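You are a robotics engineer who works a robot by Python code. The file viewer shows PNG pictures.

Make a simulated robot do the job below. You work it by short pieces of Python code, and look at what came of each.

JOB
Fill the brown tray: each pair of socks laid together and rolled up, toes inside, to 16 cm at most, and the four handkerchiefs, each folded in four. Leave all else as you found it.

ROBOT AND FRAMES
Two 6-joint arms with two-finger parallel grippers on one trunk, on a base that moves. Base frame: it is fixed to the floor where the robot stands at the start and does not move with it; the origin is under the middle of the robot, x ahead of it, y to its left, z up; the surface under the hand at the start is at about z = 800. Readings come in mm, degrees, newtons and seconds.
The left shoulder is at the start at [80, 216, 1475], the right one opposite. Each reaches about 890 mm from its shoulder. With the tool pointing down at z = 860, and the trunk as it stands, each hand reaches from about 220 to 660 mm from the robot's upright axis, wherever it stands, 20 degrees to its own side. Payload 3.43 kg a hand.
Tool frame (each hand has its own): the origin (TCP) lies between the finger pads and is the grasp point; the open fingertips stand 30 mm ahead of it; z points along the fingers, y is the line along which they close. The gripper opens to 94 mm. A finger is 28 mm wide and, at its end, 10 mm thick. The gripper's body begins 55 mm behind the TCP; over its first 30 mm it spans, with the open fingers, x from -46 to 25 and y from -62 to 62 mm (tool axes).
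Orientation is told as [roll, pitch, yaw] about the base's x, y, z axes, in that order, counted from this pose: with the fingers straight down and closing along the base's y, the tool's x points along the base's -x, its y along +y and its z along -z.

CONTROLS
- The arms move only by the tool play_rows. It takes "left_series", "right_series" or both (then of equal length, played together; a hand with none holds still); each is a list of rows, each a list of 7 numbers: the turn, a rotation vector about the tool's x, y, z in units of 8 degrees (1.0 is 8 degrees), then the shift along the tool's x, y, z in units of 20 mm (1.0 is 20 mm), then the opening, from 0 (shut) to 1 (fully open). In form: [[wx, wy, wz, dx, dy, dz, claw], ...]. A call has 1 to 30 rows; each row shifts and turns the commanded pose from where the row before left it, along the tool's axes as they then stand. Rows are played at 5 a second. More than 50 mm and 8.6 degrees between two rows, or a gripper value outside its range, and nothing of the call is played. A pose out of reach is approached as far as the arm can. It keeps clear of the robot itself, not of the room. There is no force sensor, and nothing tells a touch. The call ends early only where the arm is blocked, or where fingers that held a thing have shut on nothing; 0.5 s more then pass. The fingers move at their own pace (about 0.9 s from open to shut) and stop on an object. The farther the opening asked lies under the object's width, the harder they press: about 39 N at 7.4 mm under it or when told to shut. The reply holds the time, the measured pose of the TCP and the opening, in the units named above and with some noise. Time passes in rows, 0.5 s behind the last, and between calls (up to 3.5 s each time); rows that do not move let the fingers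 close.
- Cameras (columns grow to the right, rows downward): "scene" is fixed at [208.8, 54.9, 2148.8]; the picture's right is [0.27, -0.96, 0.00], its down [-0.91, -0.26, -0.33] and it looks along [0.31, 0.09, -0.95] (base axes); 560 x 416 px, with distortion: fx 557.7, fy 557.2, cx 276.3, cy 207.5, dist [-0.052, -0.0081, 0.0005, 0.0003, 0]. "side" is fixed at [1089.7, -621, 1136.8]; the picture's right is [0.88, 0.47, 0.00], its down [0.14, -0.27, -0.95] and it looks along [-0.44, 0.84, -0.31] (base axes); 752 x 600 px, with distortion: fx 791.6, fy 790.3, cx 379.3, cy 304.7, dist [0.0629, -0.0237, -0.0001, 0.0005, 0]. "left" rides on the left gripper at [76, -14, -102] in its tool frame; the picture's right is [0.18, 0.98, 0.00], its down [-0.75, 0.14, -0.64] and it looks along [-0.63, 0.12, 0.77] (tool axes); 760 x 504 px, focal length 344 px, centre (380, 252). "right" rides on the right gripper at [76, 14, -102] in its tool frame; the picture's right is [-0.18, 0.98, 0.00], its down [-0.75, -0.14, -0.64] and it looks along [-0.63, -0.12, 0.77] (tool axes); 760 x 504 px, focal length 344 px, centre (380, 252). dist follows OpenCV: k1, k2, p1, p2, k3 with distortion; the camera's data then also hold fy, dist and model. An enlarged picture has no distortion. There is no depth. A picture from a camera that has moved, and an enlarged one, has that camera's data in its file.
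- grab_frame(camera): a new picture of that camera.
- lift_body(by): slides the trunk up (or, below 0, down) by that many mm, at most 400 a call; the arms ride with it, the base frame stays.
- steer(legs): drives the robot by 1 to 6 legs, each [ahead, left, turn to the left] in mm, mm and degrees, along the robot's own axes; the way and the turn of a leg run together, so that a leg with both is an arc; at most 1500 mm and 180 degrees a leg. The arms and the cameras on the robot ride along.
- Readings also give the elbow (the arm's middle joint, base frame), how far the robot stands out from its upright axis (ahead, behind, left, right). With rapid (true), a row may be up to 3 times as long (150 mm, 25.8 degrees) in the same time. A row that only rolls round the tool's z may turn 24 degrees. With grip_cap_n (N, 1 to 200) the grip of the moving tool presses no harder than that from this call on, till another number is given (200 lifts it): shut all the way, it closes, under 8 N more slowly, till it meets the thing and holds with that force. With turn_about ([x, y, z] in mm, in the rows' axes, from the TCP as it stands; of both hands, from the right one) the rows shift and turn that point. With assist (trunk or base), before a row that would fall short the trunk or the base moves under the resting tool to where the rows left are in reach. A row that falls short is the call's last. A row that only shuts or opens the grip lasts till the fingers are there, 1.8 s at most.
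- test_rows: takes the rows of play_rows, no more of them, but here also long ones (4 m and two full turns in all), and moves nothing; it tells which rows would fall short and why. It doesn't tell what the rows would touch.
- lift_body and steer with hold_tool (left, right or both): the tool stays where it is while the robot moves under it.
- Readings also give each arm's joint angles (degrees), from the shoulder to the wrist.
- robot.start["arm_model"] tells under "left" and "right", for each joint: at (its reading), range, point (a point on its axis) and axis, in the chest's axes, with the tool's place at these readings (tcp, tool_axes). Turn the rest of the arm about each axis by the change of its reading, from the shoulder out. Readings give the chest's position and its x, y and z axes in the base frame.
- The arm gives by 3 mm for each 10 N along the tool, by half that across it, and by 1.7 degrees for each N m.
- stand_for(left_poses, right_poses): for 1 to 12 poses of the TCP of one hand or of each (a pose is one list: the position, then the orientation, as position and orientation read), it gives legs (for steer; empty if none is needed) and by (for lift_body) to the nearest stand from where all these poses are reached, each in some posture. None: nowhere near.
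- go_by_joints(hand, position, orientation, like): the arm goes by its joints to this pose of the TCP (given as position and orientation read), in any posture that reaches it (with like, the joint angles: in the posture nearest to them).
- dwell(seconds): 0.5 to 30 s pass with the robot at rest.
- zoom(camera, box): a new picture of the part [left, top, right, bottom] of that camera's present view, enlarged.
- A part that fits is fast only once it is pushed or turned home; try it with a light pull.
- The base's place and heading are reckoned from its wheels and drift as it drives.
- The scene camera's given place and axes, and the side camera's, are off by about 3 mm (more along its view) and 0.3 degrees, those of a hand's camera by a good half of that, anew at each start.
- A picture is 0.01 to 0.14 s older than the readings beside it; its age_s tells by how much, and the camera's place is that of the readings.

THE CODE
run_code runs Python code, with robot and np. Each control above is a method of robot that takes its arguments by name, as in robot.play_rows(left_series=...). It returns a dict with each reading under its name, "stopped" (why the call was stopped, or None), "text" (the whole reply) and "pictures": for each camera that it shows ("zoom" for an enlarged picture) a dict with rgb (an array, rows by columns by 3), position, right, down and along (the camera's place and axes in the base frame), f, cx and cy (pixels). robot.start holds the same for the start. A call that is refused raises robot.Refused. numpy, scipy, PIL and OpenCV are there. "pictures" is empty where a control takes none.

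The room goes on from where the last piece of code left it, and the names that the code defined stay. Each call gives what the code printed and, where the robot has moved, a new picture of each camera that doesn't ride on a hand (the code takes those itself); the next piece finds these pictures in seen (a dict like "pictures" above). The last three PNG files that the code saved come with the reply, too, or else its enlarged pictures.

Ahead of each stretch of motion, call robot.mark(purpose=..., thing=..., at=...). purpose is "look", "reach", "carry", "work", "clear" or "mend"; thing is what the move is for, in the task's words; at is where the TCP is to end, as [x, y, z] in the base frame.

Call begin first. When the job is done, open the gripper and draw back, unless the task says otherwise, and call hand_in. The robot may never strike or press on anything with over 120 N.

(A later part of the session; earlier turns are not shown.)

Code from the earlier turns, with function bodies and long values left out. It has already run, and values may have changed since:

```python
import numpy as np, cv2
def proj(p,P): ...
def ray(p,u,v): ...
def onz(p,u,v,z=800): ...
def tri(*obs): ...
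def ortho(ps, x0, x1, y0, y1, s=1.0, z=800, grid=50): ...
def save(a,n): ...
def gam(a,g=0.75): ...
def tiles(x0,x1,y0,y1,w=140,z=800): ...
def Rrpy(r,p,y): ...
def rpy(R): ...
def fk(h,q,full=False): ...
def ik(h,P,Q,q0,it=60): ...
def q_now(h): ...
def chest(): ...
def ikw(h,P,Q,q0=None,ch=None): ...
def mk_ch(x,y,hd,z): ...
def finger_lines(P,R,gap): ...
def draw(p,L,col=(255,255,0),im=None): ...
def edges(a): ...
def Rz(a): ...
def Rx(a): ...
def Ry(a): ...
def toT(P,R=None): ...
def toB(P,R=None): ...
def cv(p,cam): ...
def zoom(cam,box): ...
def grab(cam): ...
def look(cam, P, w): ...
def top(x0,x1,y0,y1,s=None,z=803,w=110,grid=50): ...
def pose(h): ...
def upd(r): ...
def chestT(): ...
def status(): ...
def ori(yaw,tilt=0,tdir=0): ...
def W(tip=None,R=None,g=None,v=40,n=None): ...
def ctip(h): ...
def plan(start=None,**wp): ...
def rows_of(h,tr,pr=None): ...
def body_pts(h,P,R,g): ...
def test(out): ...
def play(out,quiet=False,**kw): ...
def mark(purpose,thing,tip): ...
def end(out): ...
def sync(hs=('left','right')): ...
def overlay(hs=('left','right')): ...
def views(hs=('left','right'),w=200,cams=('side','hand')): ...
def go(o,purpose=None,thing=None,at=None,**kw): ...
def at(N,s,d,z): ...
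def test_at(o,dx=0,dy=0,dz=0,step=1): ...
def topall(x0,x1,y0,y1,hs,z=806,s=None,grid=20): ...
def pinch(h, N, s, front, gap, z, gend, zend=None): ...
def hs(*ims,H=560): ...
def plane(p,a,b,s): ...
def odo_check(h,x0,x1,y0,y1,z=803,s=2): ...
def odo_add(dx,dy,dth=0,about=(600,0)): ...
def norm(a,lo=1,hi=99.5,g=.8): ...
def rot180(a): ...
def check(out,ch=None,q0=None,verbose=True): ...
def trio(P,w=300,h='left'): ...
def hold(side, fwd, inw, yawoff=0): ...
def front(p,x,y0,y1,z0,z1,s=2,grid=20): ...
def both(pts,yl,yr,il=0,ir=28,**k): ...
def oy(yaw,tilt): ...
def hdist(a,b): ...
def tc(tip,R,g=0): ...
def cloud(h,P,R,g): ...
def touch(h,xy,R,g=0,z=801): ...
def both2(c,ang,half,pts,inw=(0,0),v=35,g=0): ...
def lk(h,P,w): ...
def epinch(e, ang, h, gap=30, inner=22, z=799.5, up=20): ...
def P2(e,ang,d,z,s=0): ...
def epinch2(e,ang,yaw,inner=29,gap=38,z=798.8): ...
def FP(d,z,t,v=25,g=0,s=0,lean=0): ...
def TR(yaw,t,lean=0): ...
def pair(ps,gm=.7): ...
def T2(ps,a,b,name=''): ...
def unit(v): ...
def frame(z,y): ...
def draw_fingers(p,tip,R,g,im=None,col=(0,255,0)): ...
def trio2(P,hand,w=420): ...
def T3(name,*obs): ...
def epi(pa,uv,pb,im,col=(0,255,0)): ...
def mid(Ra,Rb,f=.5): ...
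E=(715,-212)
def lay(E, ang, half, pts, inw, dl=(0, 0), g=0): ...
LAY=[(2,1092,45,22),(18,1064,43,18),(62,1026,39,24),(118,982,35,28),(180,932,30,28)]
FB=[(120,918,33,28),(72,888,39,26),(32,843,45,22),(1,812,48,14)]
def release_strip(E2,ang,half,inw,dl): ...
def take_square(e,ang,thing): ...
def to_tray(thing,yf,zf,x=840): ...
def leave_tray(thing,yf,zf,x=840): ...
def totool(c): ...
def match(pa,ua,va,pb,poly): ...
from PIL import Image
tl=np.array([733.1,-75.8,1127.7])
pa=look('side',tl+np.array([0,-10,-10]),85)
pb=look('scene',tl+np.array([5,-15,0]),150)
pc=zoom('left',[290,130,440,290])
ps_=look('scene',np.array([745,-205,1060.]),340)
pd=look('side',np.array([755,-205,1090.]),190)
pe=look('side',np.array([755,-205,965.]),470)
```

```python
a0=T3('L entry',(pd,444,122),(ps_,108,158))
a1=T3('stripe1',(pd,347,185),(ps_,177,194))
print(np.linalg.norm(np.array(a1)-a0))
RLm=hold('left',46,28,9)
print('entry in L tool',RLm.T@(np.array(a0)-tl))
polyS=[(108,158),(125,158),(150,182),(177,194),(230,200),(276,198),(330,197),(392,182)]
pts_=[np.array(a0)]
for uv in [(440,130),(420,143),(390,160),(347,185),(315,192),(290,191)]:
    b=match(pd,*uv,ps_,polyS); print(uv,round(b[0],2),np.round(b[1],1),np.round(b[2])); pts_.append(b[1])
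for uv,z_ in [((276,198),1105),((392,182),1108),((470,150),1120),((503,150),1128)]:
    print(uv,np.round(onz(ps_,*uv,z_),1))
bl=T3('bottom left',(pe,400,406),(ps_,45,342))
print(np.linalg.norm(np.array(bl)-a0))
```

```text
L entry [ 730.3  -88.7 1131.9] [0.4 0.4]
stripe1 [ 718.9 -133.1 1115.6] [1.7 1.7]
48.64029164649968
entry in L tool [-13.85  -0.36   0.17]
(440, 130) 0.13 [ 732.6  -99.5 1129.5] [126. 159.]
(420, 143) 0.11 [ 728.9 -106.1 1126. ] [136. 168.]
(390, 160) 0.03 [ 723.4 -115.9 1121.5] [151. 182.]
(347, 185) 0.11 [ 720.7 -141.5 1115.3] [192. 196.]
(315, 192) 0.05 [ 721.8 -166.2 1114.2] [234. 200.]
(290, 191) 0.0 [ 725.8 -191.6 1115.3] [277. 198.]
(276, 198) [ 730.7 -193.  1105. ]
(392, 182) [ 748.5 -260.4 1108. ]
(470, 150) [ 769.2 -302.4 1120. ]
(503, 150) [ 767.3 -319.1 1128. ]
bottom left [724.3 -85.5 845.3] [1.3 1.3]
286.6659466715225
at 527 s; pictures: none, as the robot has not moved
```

```python
wp=lay(E,9,137,LAY[:1],(28,0),(2,3))
print(wp)
o=plan(**wp)
r=go(o,'work','red handkerchief')
ps_=look('scene',np.array([720,-205,1040.]),380); pd=look('side',np.array([720,-205,1060.]),190)
for n_,p_ in zip('ab',(ps_,pd)): Image.fromarray(gam(p_['rgb'],0.65)).save(n_+'.png')
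```

```text
{'left': [{'tip': (np.float64(697.5192316518688), np.float64(-76.06095947830522), 1095), 'R': array([[ 0.19,  0.7 ,  0.69],
       [ 0.92,  0.11, -0.37],
       [-0.33,  0.71, -0.62]]), 'g': 0, 'v': 22, 'n': None}], 'right': [{'tip': (np.float64(738.4068983917019), np.float64(-347.0004337314534), 1092), 'R': array([[ 0.16, -0.7 ,  0.7 ],
       [-0.99, -0.11,  0.11],
       [-0.  , -0.71, -0.71]]), 'g': 0, 'v': 22, 'n': None}]}
left 3 rows; ikerr 0.0 [] qmin [-14. -13. 132.  12. -73. -78.] qmax [-13.  -8. 132.  12. -69. -78.] maxdq 3.0 {}
right 3 rows; ikerr 0.0 [] qmin [   0.   -7.  128.    7.  -83. -100.] qmax [  2.  -1. 129.   8. -78. -98.] maxdq 3.0 {}
 hands apart 219
left tip [ 696.   -75.6 1095.9] rpy [  48.2  -19.1 -101.4] gap 1.7 err [-1.4  0.3  1.1] 0.5 q [-13.9 -13.4 132.6  11.1 -69.4 -77.6]
right tip [ 737.  -346.6 1093.2] rpy [-44.9   0.1  98.6] gap 1.7 err [-1.4  0.5  1.3] 0.4 q [  1.7  -6.7 129.6   7.6 -78.6 -99.2]
chest [ 213.2 -144.9 1482.2] t 527.8 stopped None out [540.0, 390.0, 370.0, 380.0]
at 528 s; pictures: scene, side, a.png, b.png
```

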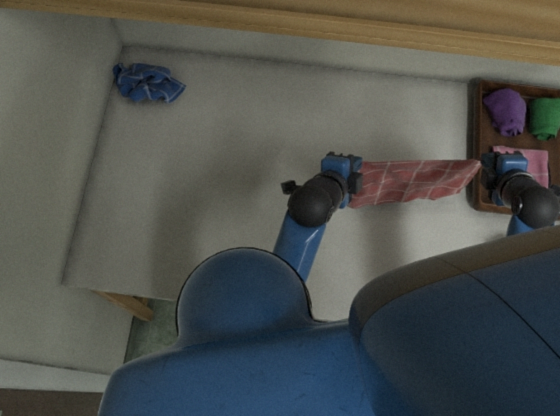

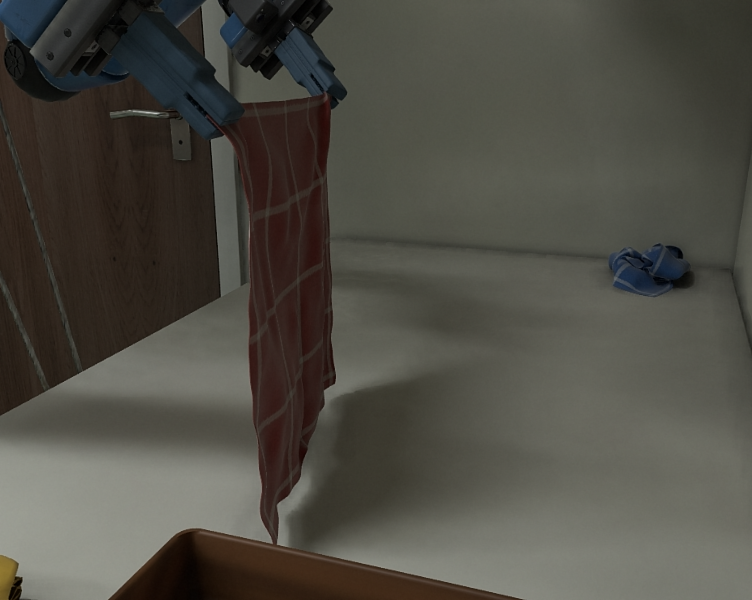

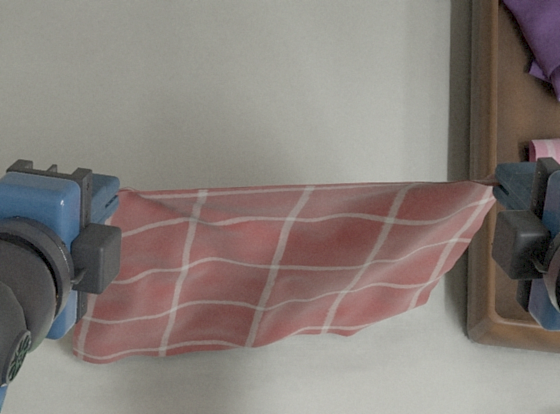

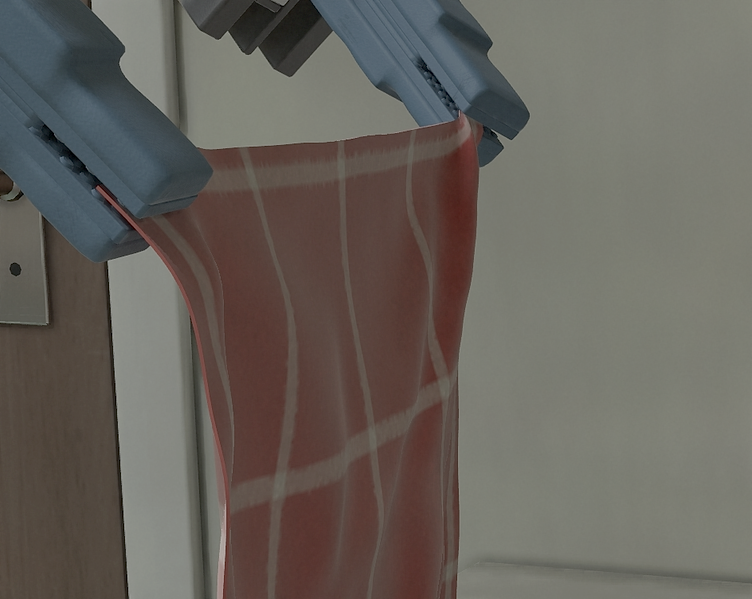

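```python
o=plan(**lay(E,9,136,LAY[1:],(28,0),(2,3)))
r=go(o,'work','red handkerchief')
im=topall(640,920,-410,-10,['left','right'],z=802,s=1.6)
```

```text
left 10 rows; ikerr 0.0 [] qmin [-13. -13.  74.  13. -68. -92.] qmax [ -3.  17. 129.  25. -59. -79.] maxdq 9.0 {}
right 10 rows; ikerr 0.0 [] qmin [  -3.   -6.   65.    4.  -77. -100.] qmax [  2.  25. 126.   8. -60. -97.] maxdq 10.0 {}
 hands apart 225
left tip [871.7 -47.1 936.1] rpy [ 33.4 -23.8 -95.8] gap 1.7 err [-1.9  2.   1.1] 0.3 q [ -2.8  16.6  74.6  25.  -58.8 -92.2]
right tip [ 912.9 -318.9  934.3] rpy [-30.4   0.1  98.5] gap 1.7 err [-1.4 -0.6  2.2] 0.6 q [ -3.2  24.9  66.    3.2 -60.6 -96.5]
chest [ 212.9 -145.  1482.2] t 534.1 stopped None out [710.0, 390.0, 370.0, 380.0]
at 534 s; pictures: scene, side, 1286_zoom.png, 1287_zoom.png, 1288_zoom.png
```

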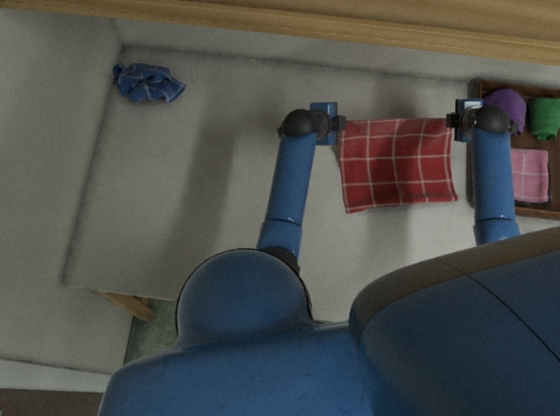

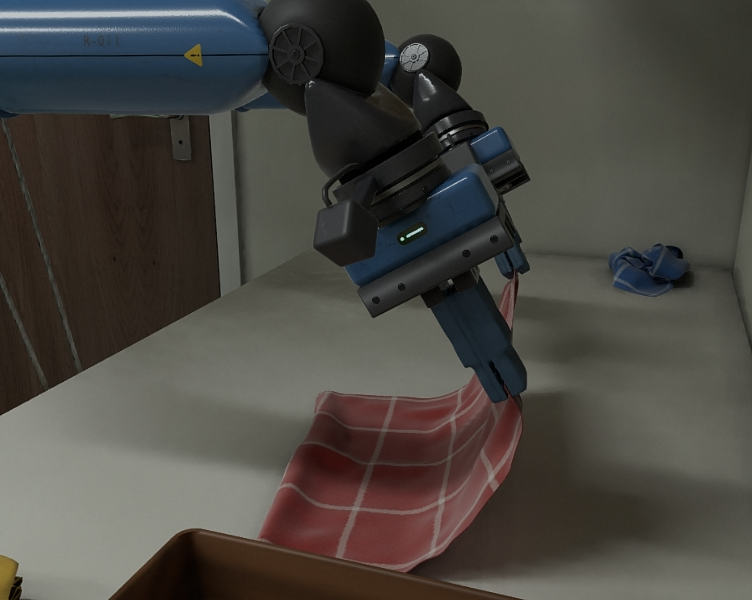

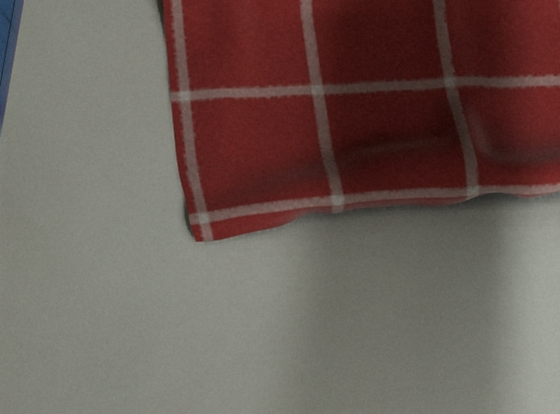

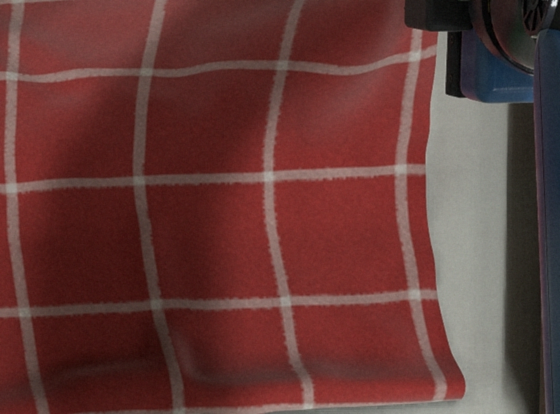

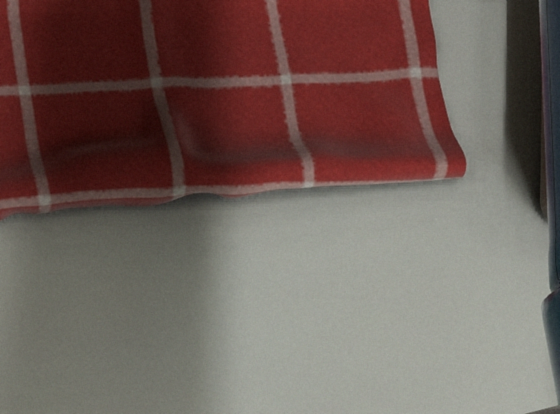

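```python
print(type(im))
pa=look('side',np.array([720,-230,810.]),240); pb=grab('right'); pc=grab('left')
Image.fromarray(gam(pa['rgb'],0.65)).save('a.png')
Image.fromarray(np.hstack([gam(pc['rgb'],0.7),gam(pb['rgb'],0.7)])).save('b.png')
if isinstance(im,np.ndarray): Image.fromarray(im).save('c.png')
else: im.save('c.png')
```

```text
<class 'numpy.ndarray'>
at 534 s; pictures: a.png, b.png, c.png
```

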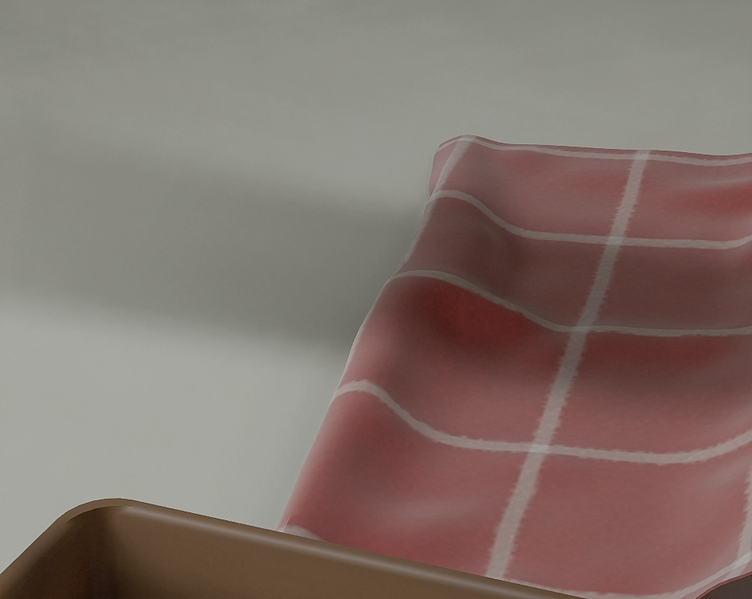

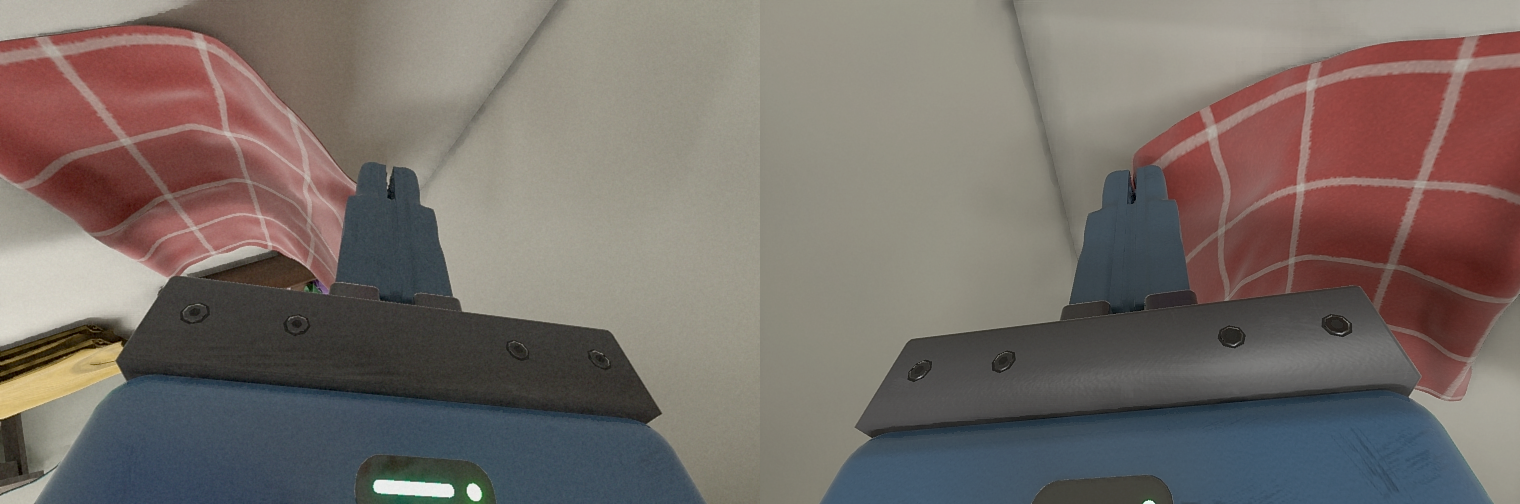

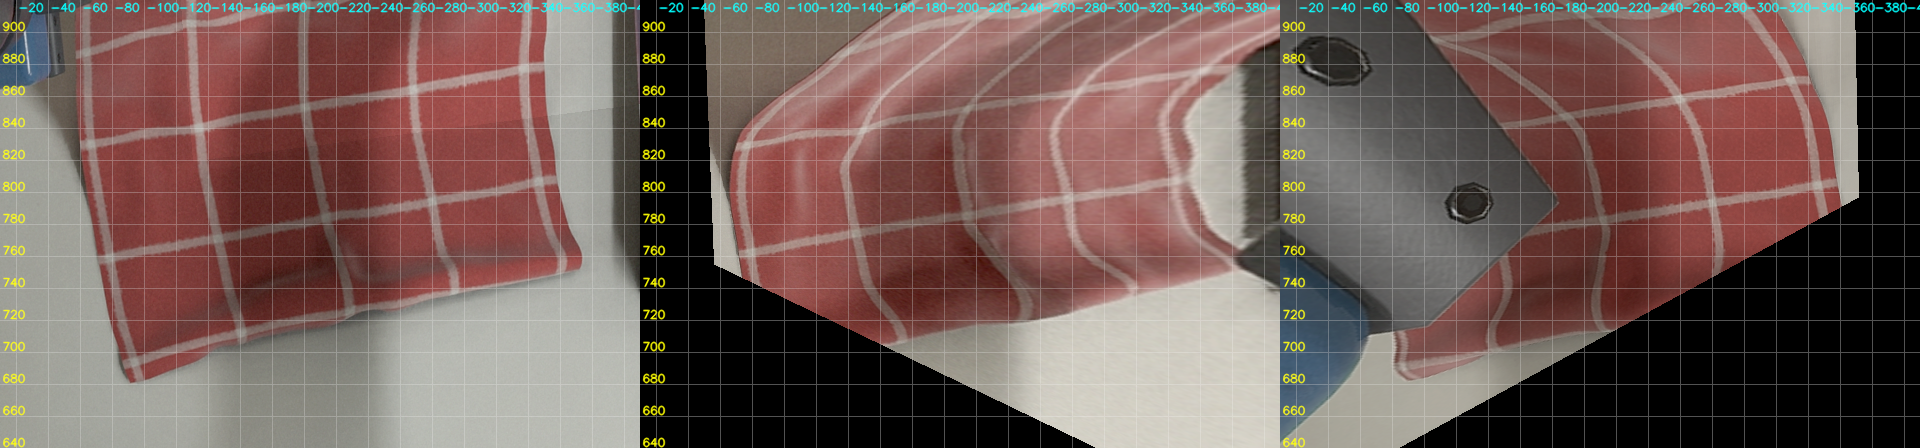

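```python
o=plan(**lay(E,9,136,[(187,960,30,14),(193,990,30,14)],(28,0),(2,3)))
check(o)
o2_=plan(**lay(E,9,136,[(208,932,30,14)],(28,0),(2,3)))
check(o2_)
```

```text
left 5 rows; ikerr 0.0 [] qmin [ -3.  18.  75.  23. -67. -92.] qmax [ -3.  19.  81.  25. -60. -88.] maxdq 2.0 {}
right 5 rows; ikerr 0.0 [] qmin [ -3.  26.  66.   3. -69. -97.] qmax [ -3.  28.  72.   3. -62. -96.] maxdq 2.0 {}
 hands apart 225
left 2 rows; ikerr 0.0 [] qmin [ -3.  20.  66.  26. -58. -94.] qmax [ -2.  22.  70.  26. -57. -93.] maxdq 4.0 {}
right 2 rows; ikerr 0.0 [] qmin [ -3.  28.  55.   4. -59. -97.] qmax [ -3.  31.  60.   4. -57. -97.] maxdq 5.0 {}
 hands apart 225
at 534 s; pictures: none, as the robot has not moved
```

```python
o=plan(**lay(E,9,136,[(187,960,30,14),(193,990,30,14)],(28,0),(2,3)))
r=go(o,'work','red handkerchief')
im=topall(640,920,-410,-10,['left','right'],z=802,s=1.6)
pa=look('side',np.array([750,-230,810.]),240)
Image.fromarray(gam(pa['rgb'],0.65)).save('a.png'); Image.fromarray(im).save('c.png')
```

```text
left 5 rows; ikerr 0.0 [] qmin [ -3.  18.  75.  23. -67. -92.] qmax [ -3.  19.  81.  25. -60. -88.] maxdq 2.0 {}
right 5 rows; ikerr 0.0 [] qmin [ -3.  26.  66.   3. -69. -97.] qmax [ -3.  28.  72.   3. -62. -96.] maxdq 2.0 {}
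 hands apart 225
left tip [884.6 -45.  993.5] rpy [ 32.8 -23.9 -95.5] gap 1.7 err [-1.6  2.1  0.7] 0.4 q [ -2.5  18.8  82.   23.2 -68.1 -87.9]
right tip [ 926.  -316.5  992.3] rpy [-30.4   0.1  98.5] gap 1.7 err [-1.1 -0.3  2.2] 0.6 q [ -3.4  27.   73.    2.8 -69.8 -95.7]
chest [ 213.8 -144.8 1482.2] t 535.8 stopped None out [730.0, 390.0, 370.0, 380.0]
at 536 s; pictures: scene, side, a.png, c.png
```

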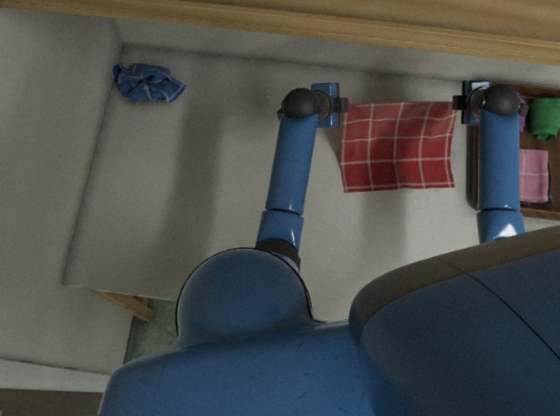

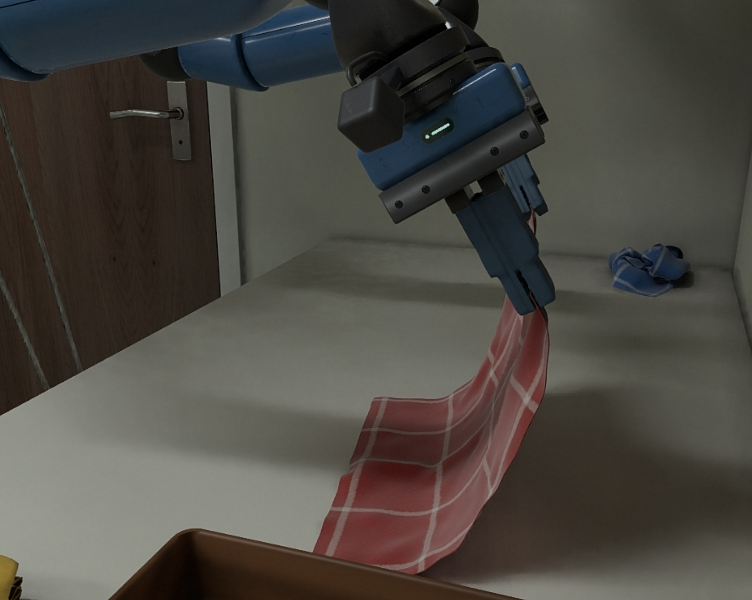

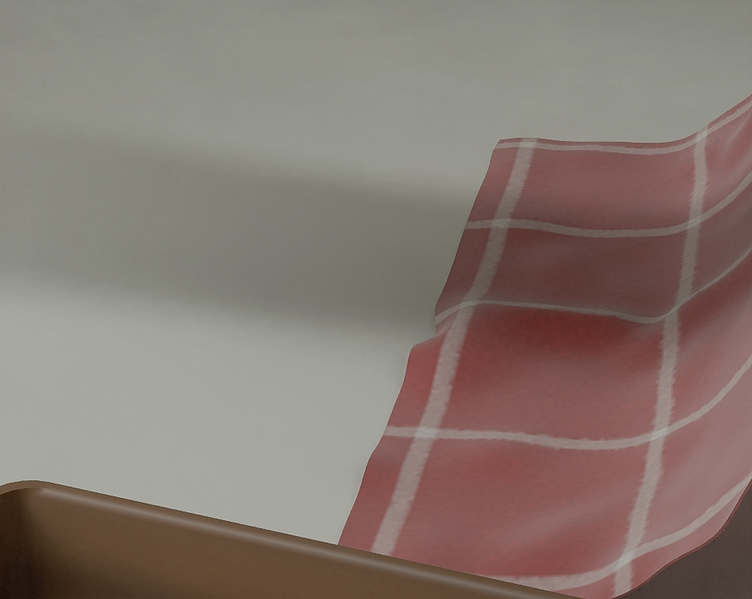

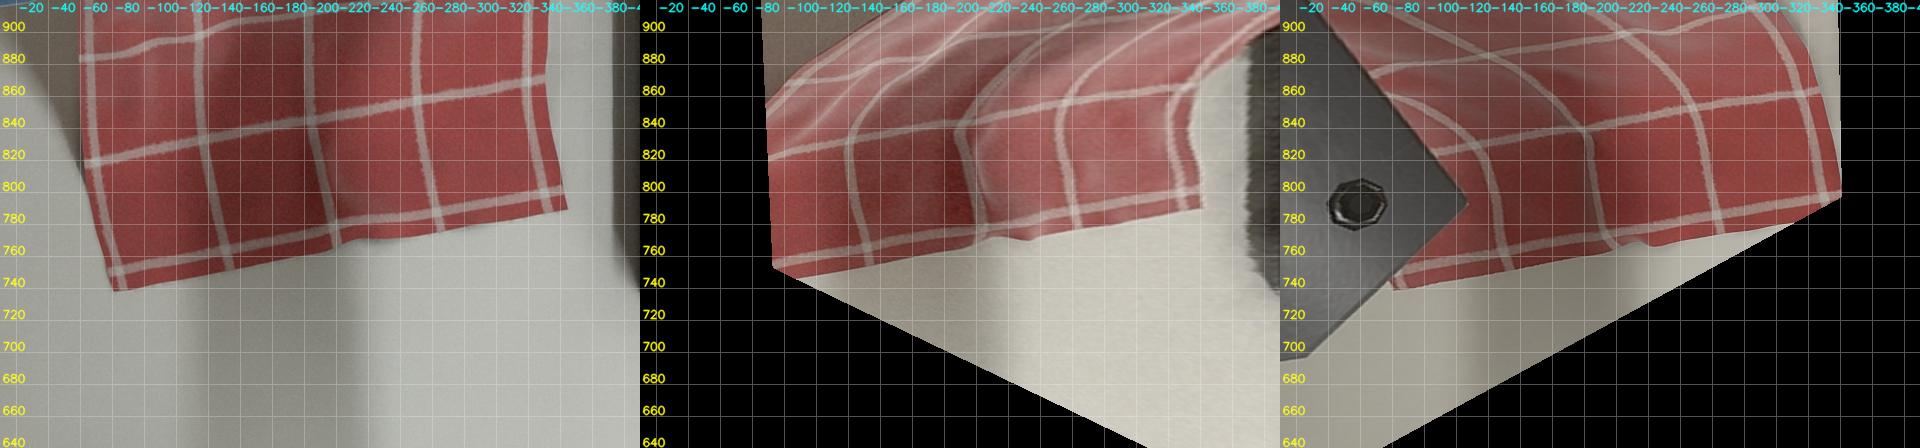

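```python
ang=10.0
E2=P2((764,-222),ang,11,0,-1)[:2]; dl=(-2,2)
print(E2)
o=plan(**lay(E2,ang,136,[(152,962,30,18),(150,936,31,18)]+FB,(26,0),dl))
check(o)
```

```text
(np.float64(775.0065334608012), np.float64(-221.07467779867596))
left 13 rows; ikerr 0.0 [] qmin [-16.  -3.  69.  19. -64. -95.] qmax [ -4.  21.  78.  23. -14. -86.] maxdq 6.0 {'table': 11, 'fing': 3}
right 13 rows; ikerr 0.0 [] qmin [  -2.    3.   57.    4.  -66. -125.] qmax [  4.  32.  71.  27. -23. -98.] maxdq 7.0 {'table': 22, 'fing': 4, 'tray': 15}
 hands apart 222
at 536 s; pictures: none, as the robot has not moved
```

```python
r=go(o,'work','red handkerchief')
im=top(680,960,-400,-30,3.0,803,w=80,grid=20)
pa=look('side',np.array([820,-230,810.]),300)
Image.fromarray(gam(pa['rgb'],0.65)).save('a.png'); Image.fromarray(im).save('c.png')
pb=grab('right'); pc=grab('left')
Image.fromarray(np.hstack([gam(pc['rgb'],0.7),gam(pb['rgb'],0.7)])).save('b.png')
```

```text
left 13 rows; ikerr 0.0 [] qmin [-16.  -3.  69.  19. -64. -95.] qmax [ -4.  21.  78.  23. -14. -86.] maxdq 6.0 {'table': 11, 'fing': 3}
right 13 rows; ikerr 0.0 [] qmin [  -2.    3.   57.    4.  -66. -125.] qmax [  4.  32.  71.  27. -23. -98.] maxdq 7.0 {'table': 22, 'fing': 4, 'tray': 15}
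 hands apart 222
left tip [748.3 -85.9 814.8] rpy [ 50.6 -17.1 -99.4] gap 1.7 err [-2.1  1.2  1. ] 0.6 q [-16.1  -3.1  69.5  20.3 -14.8 -92. ]
right tip [ 797.9 -355.1  813.6] rpy [-47.9   0.3  99.6] gap 1.7 err [-1.7 -0.   1.6] 0.5 q [   3.4    2.5   66.    25.2  -23.3 -122.6]
chest [ 213.3 -144.9 1482.2] t 539.2 stopped None out [600.0, 390.0, 370.0, 380.0]
at 539 s; pictures: scene, side, a.png, c.png, b.png
```

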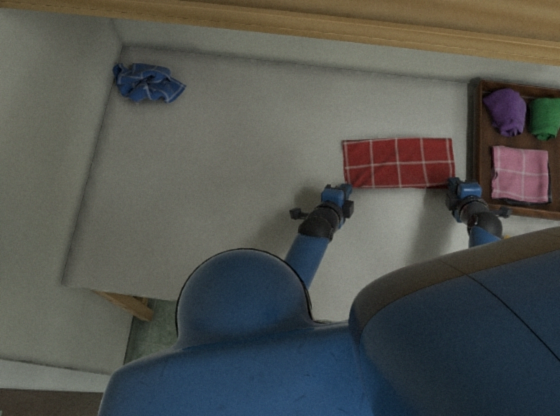

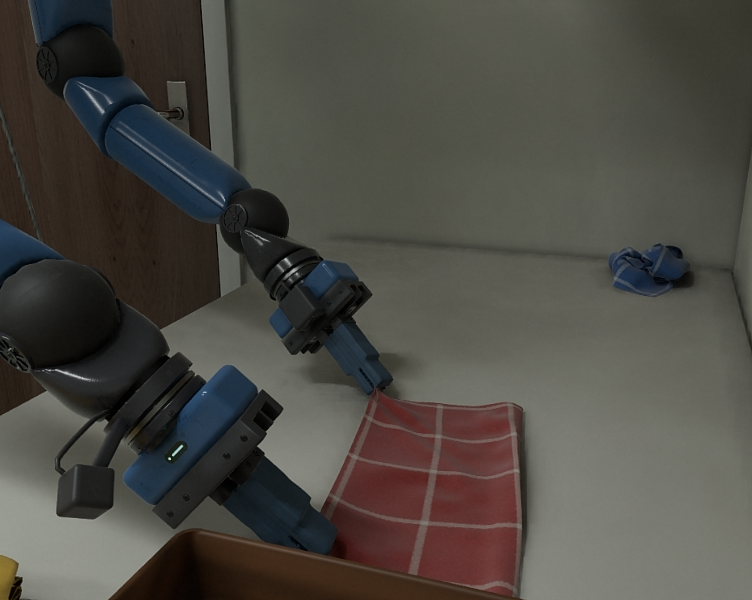

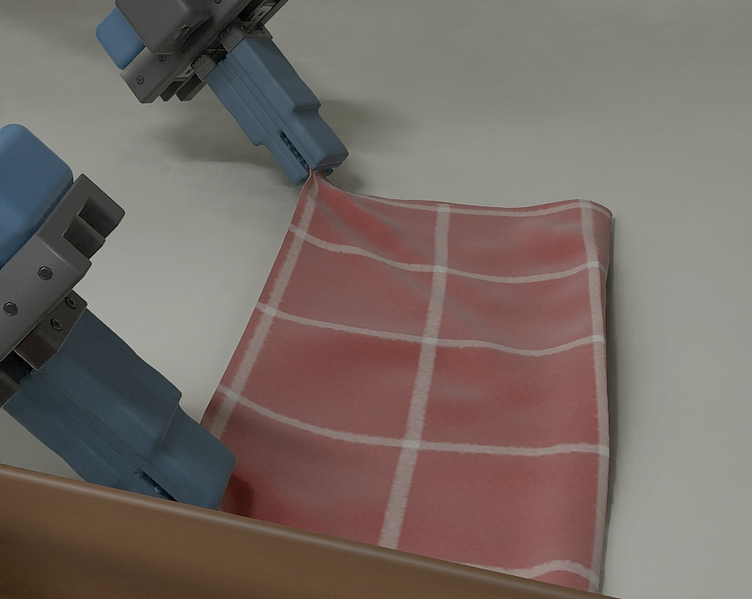

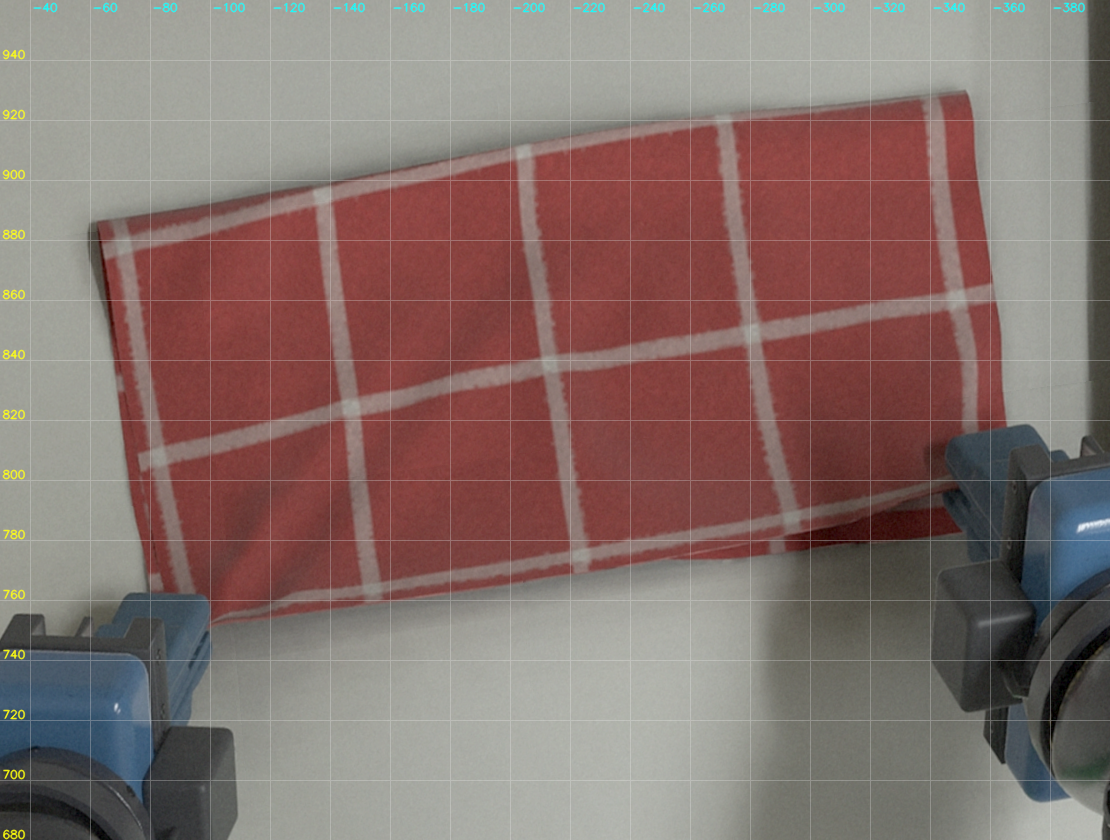

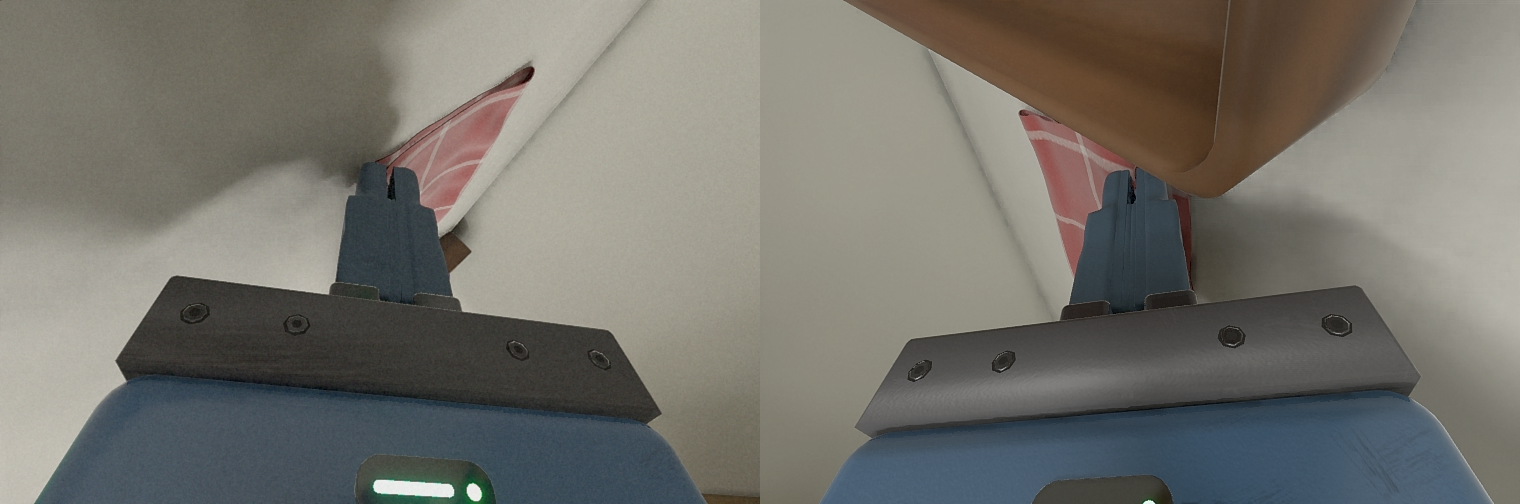

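```python
E2=(786.0,-217.5); ang=6.4; dl=(0,0)
o=plan(**lay(E2,ang,135.5,[(18,850,44,22),(58,884,40,22),(32,845,45,20),(1,812,48,14)],(26,0),dl))
r=go(o,'mend','red handkerchief')
im=top(680,960,-400,-30,3.0,803,w=80,grid=20)
pa=look('side',np.array([820,-230,810.]),300)
Image.fromarray(gam(pa['rgb'],0.65)).save('a.png'); Image.fromarray(im).save('c.png')
pb=grab('right'); pc=grab('left')
Image.fromarray(np.hstack([gam(pc['rgb'],0.7),gam(pb['rgb'],0.7)])).save('b.png')
```

```text
left 11 rows; ikerr 0.0 [] qmin [ -14.   -1.   64.   25.  -40. -118.] qmax [ -8.   7.  74.  42. -17. -98.] maxdq 6.0 {'table': 9, 'fing': 1}
right 11 rows; ikerr 0.0 [] qmin [  -0.    3.   65.    6.  -44. -114.] qmax [  2.  11.  74.  18. -21. -99.] maxdq 8.0 {'table': 22, 'fing': 4, 'tray': 22}
 hands apart 221
left tip [770.6 -81.2 812.4] rpy [  50.7  -16.9 -103. ] gap 1.7 err [-1.3  1.3  0.6] 0.5 q [ -12.2    0.8   64.8   39.4  -17.4 -115.2]
right tip [ 801.1 -352.8  813.3] rpy [-47.9  -0.   96. ] gap 1.7 err [-1.  -0.6  1.3] 0.4 q [   1.3    2.6   65.8   15.7  -21.5 -109.9]
chest [ 213.9 -144.9 1482.2] t 541.9 stopped None out [600.0, 390.0, 370.0, 380.0]
at 542 s; pictures: scene, side, a.png, c.png, b.png
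```

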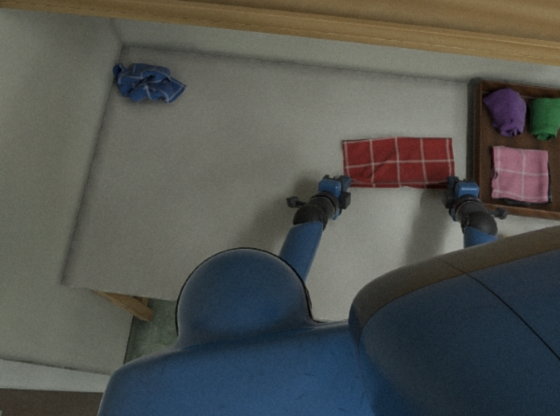

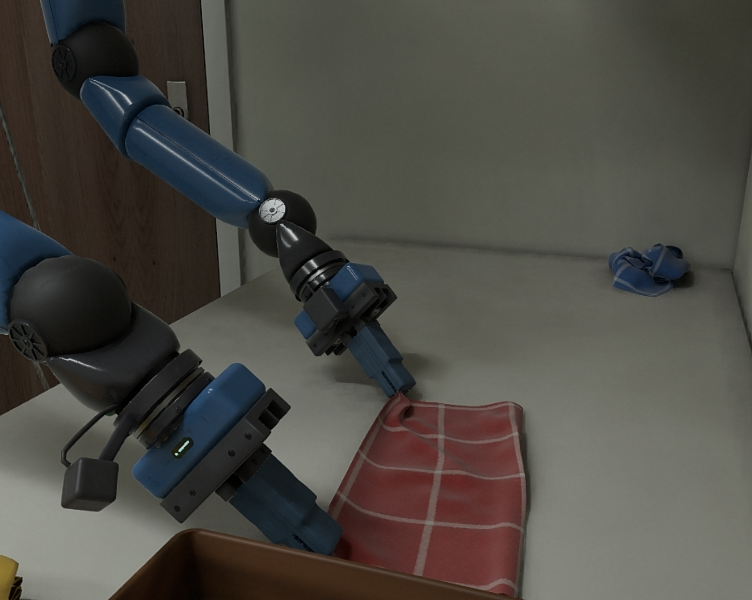

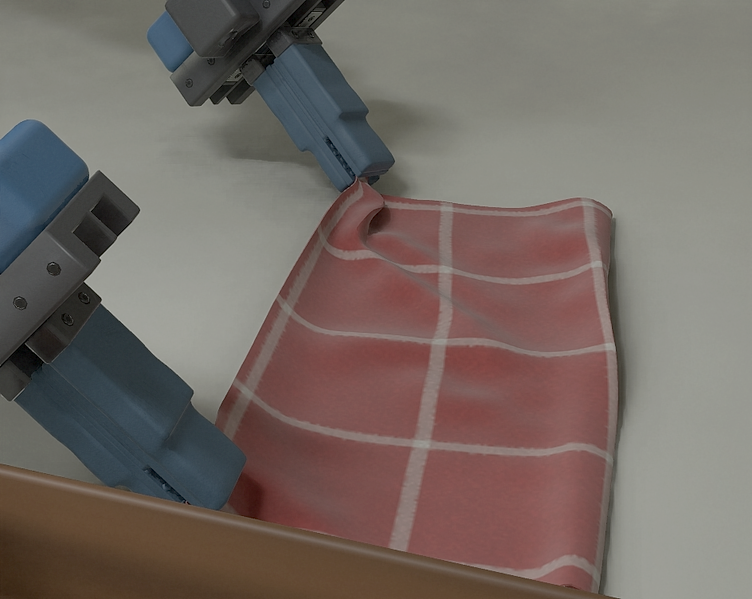

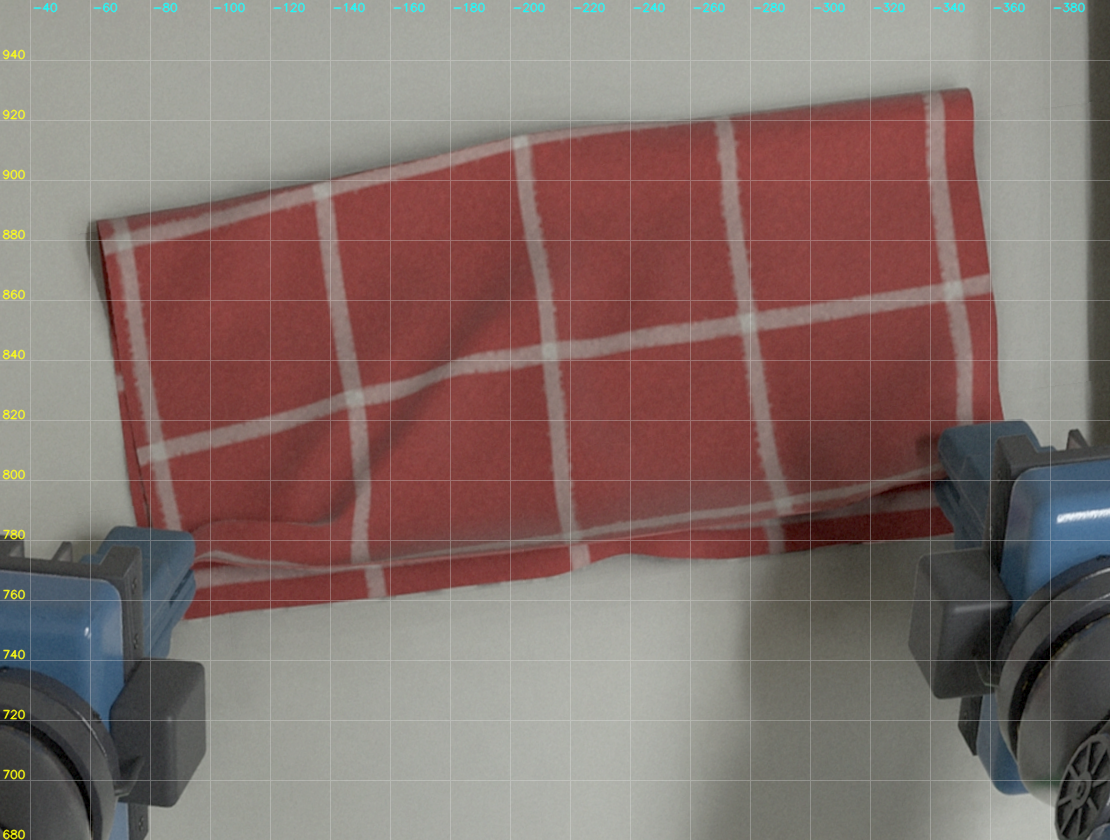

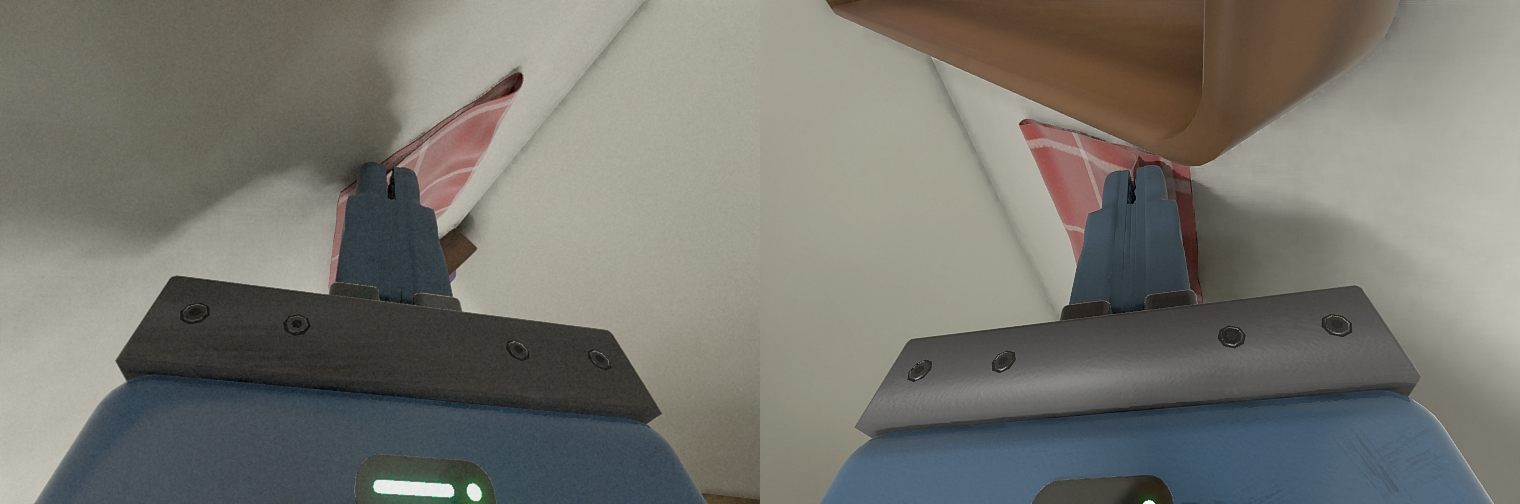

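```python
E2=(784.0,-217.5); ang=6.6; dl=(0,0)
o=plan(**lay(E2,ang,136,[(40,872,42,28),(105,915,34,30),(163,924,30,24),(120,913,33,26),(72,886,39,26),(32,843,45,22),(1,813,48,14)],(26,0),dl))
check(o)
```

```text
left 18 rows; ikerr 0.0 [] qmin [ -12.    1.   53.   24.  -52. -117.] qmax [ -4.  29.  76.  41. -17. -94.] maxdq 8.0 {'table': 10, 'fing': 2}
right 18 rows; ikerr 0.0 [] qmin [  -2.    3.   45.    3.  -54. -112.] qmax [  2.  36.  75.  18. -22. -97.] maxdq 10.0 {'table': 23, 'fing': 5, 'tray': 22}
 hands apart 221
at 542 s; pictures: none, as the robot has not moved
```

```python
o=plan(**lay(E2,ang,136,[(40,872,42,28),(105,915,34,30),(161,924,30,24)],(26,0),dl))
r=go(o,'mend','red handkerchief')
im=topall(700,980,-410,-10,['left','right'],z=802,s=1.6)
pa=look('side',np.array([850,-230,840.]),330)
Image.fromarray(gam(pa['rgb'],0.65)).save('a.png'); Image.fromarray(im).save('c.png')
```

```text
left 8 rows; ikerr 0.0 [] qmin [ -11.    1.   54.   24.  -52. -107.] qmax [ -4.  29.  76.  32. -25. -94.] maxdq 8.0 {'table': 37, 'fing': 25}
right 8 rows; ikerr 0.0 [] qmin [  -2.    3.   46.    3.  -54. -106.] qmax [  1.  36.  75.  12. -29. -97.] maxdq 10.0 {'table': 51, 'fing': 29, 'tray': 24}
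 hands apart 221
left tip [927.  -62.1 923.8] rpy [ 32.5 -22.2 -96.7] gap 1.7 err [-1.3  1.6 -0.2] 0.4 q [ -4.4  28.4  55.   25.2 -52.2 -95.4]
right tip [ 959.3 -335.1  924.7] rpy [-30.2  -0.1  96.2] gap 1.7 err [-0.3 -1.   0.6] 0.5 q [ -1.7  35.2  47.1   3.2 -52.3 -96.1]
chest [ 214.8 -144.8 1482.2] t 544.6 stopped None out [760.0, 390.0, 370.0, 380.0]
at 545 s; pictures: scene, side, a.png, c.png
```

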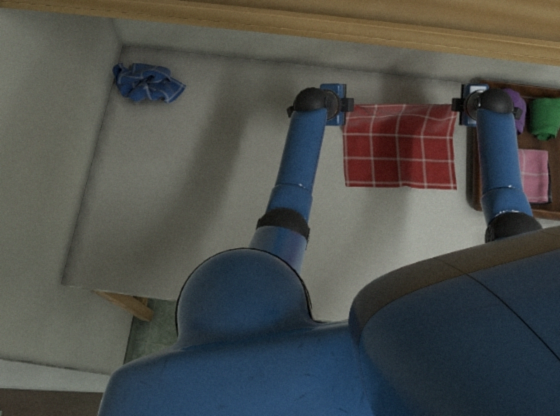

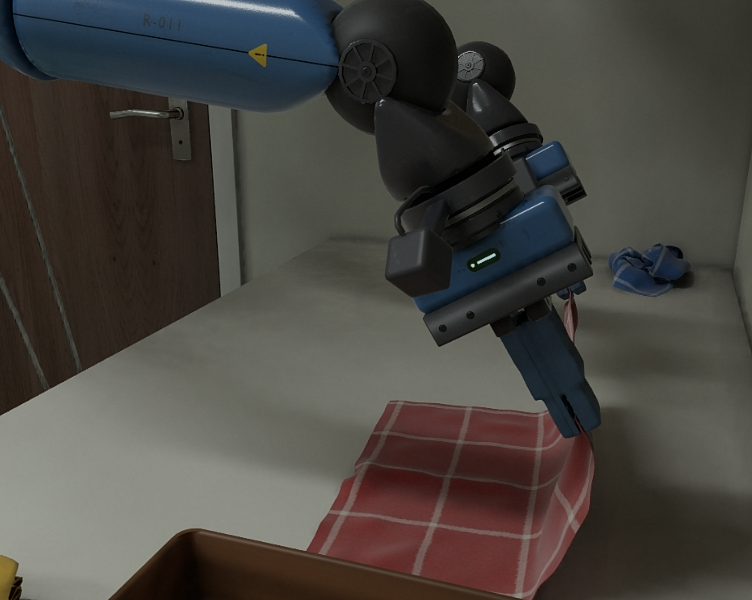

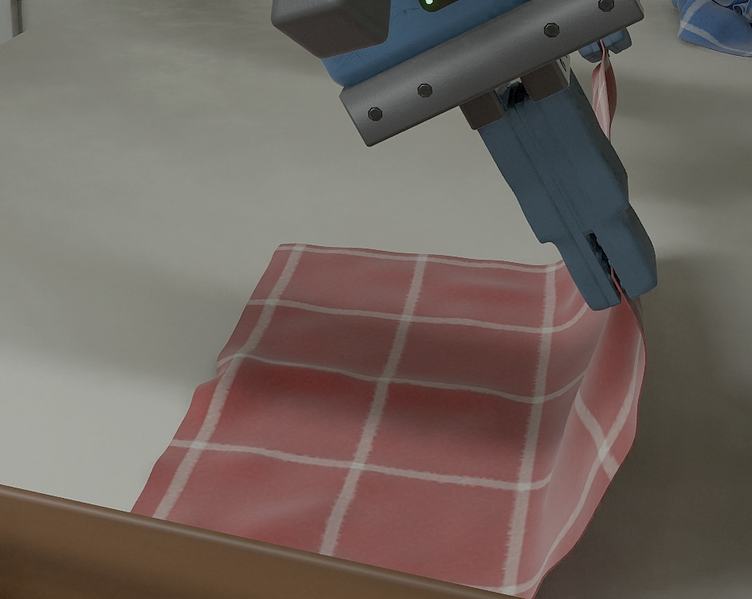

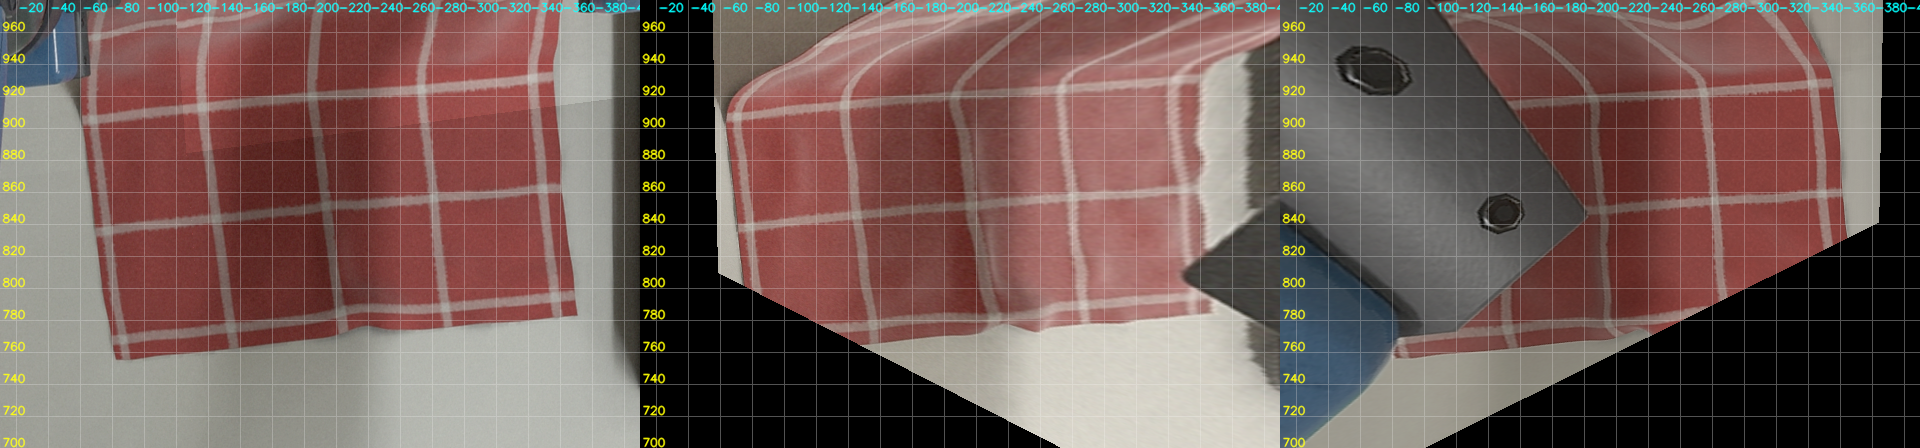

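```python
E2=(788.5,-217.5); ang=5.2; dl=(0,0)
o=plan(**lay(E2,ang,136,[(118,915,33,26),(72,888,39,26),(32,845,45,22),(1,813.5,48,14)],(26,0),dl))
r=go(o,'work','red handkerchief')
im=top(700,980,-400,-30,3.0,803,w=80,grid=20)
pa=look('side',np.array([840,-230,810.]),300)
Image.fromarray(gam(pa['rgb'],0.65)).save('a.png'); Image.fromarray(im).save('c.png')
```

```text
left 10 rows; ikerr 0.0 [] qmin [ -11.    2.   61.   25.  -52. -122.] qmax [ -5.  24.  71.  45. -19. -96.] maxdq 5.0 {'table': 11, 'fing': 2}
right 10 rows; ikerr 0.0 [] qmin [  -1.    3.   57.    3.  -54. -107.] qmax [  1.  29.  71.  13. -21. -96.] maxdq 7.0 {'table': 24, 'fing': 6, 'tray': 24}
 hands apart 222
left tip [775.1 -80.6 814.7] rpy [  50.9  -16.8 -104.5] gap 1.7 err [-2.1  1.2  1.3] 0.3 q [ -11.     1.5   64.2   43.6  -19.1 -120.7]
right tip [ 800.3 -353.7  814.9] rpy [-48.    0.3  95. ] gap 1.7 err [-1.6 -0.6  1.4] 0.4 q [   0.8    2.3   66.4   12.   -21.4 -105.5]
chest [ 213.4 -144.9 1482.2] t 547.4 stopped None out [600.0, 390.0, 370.0, 380.0]
at 547 s; pictures: scene, side, a.png, c.png
```

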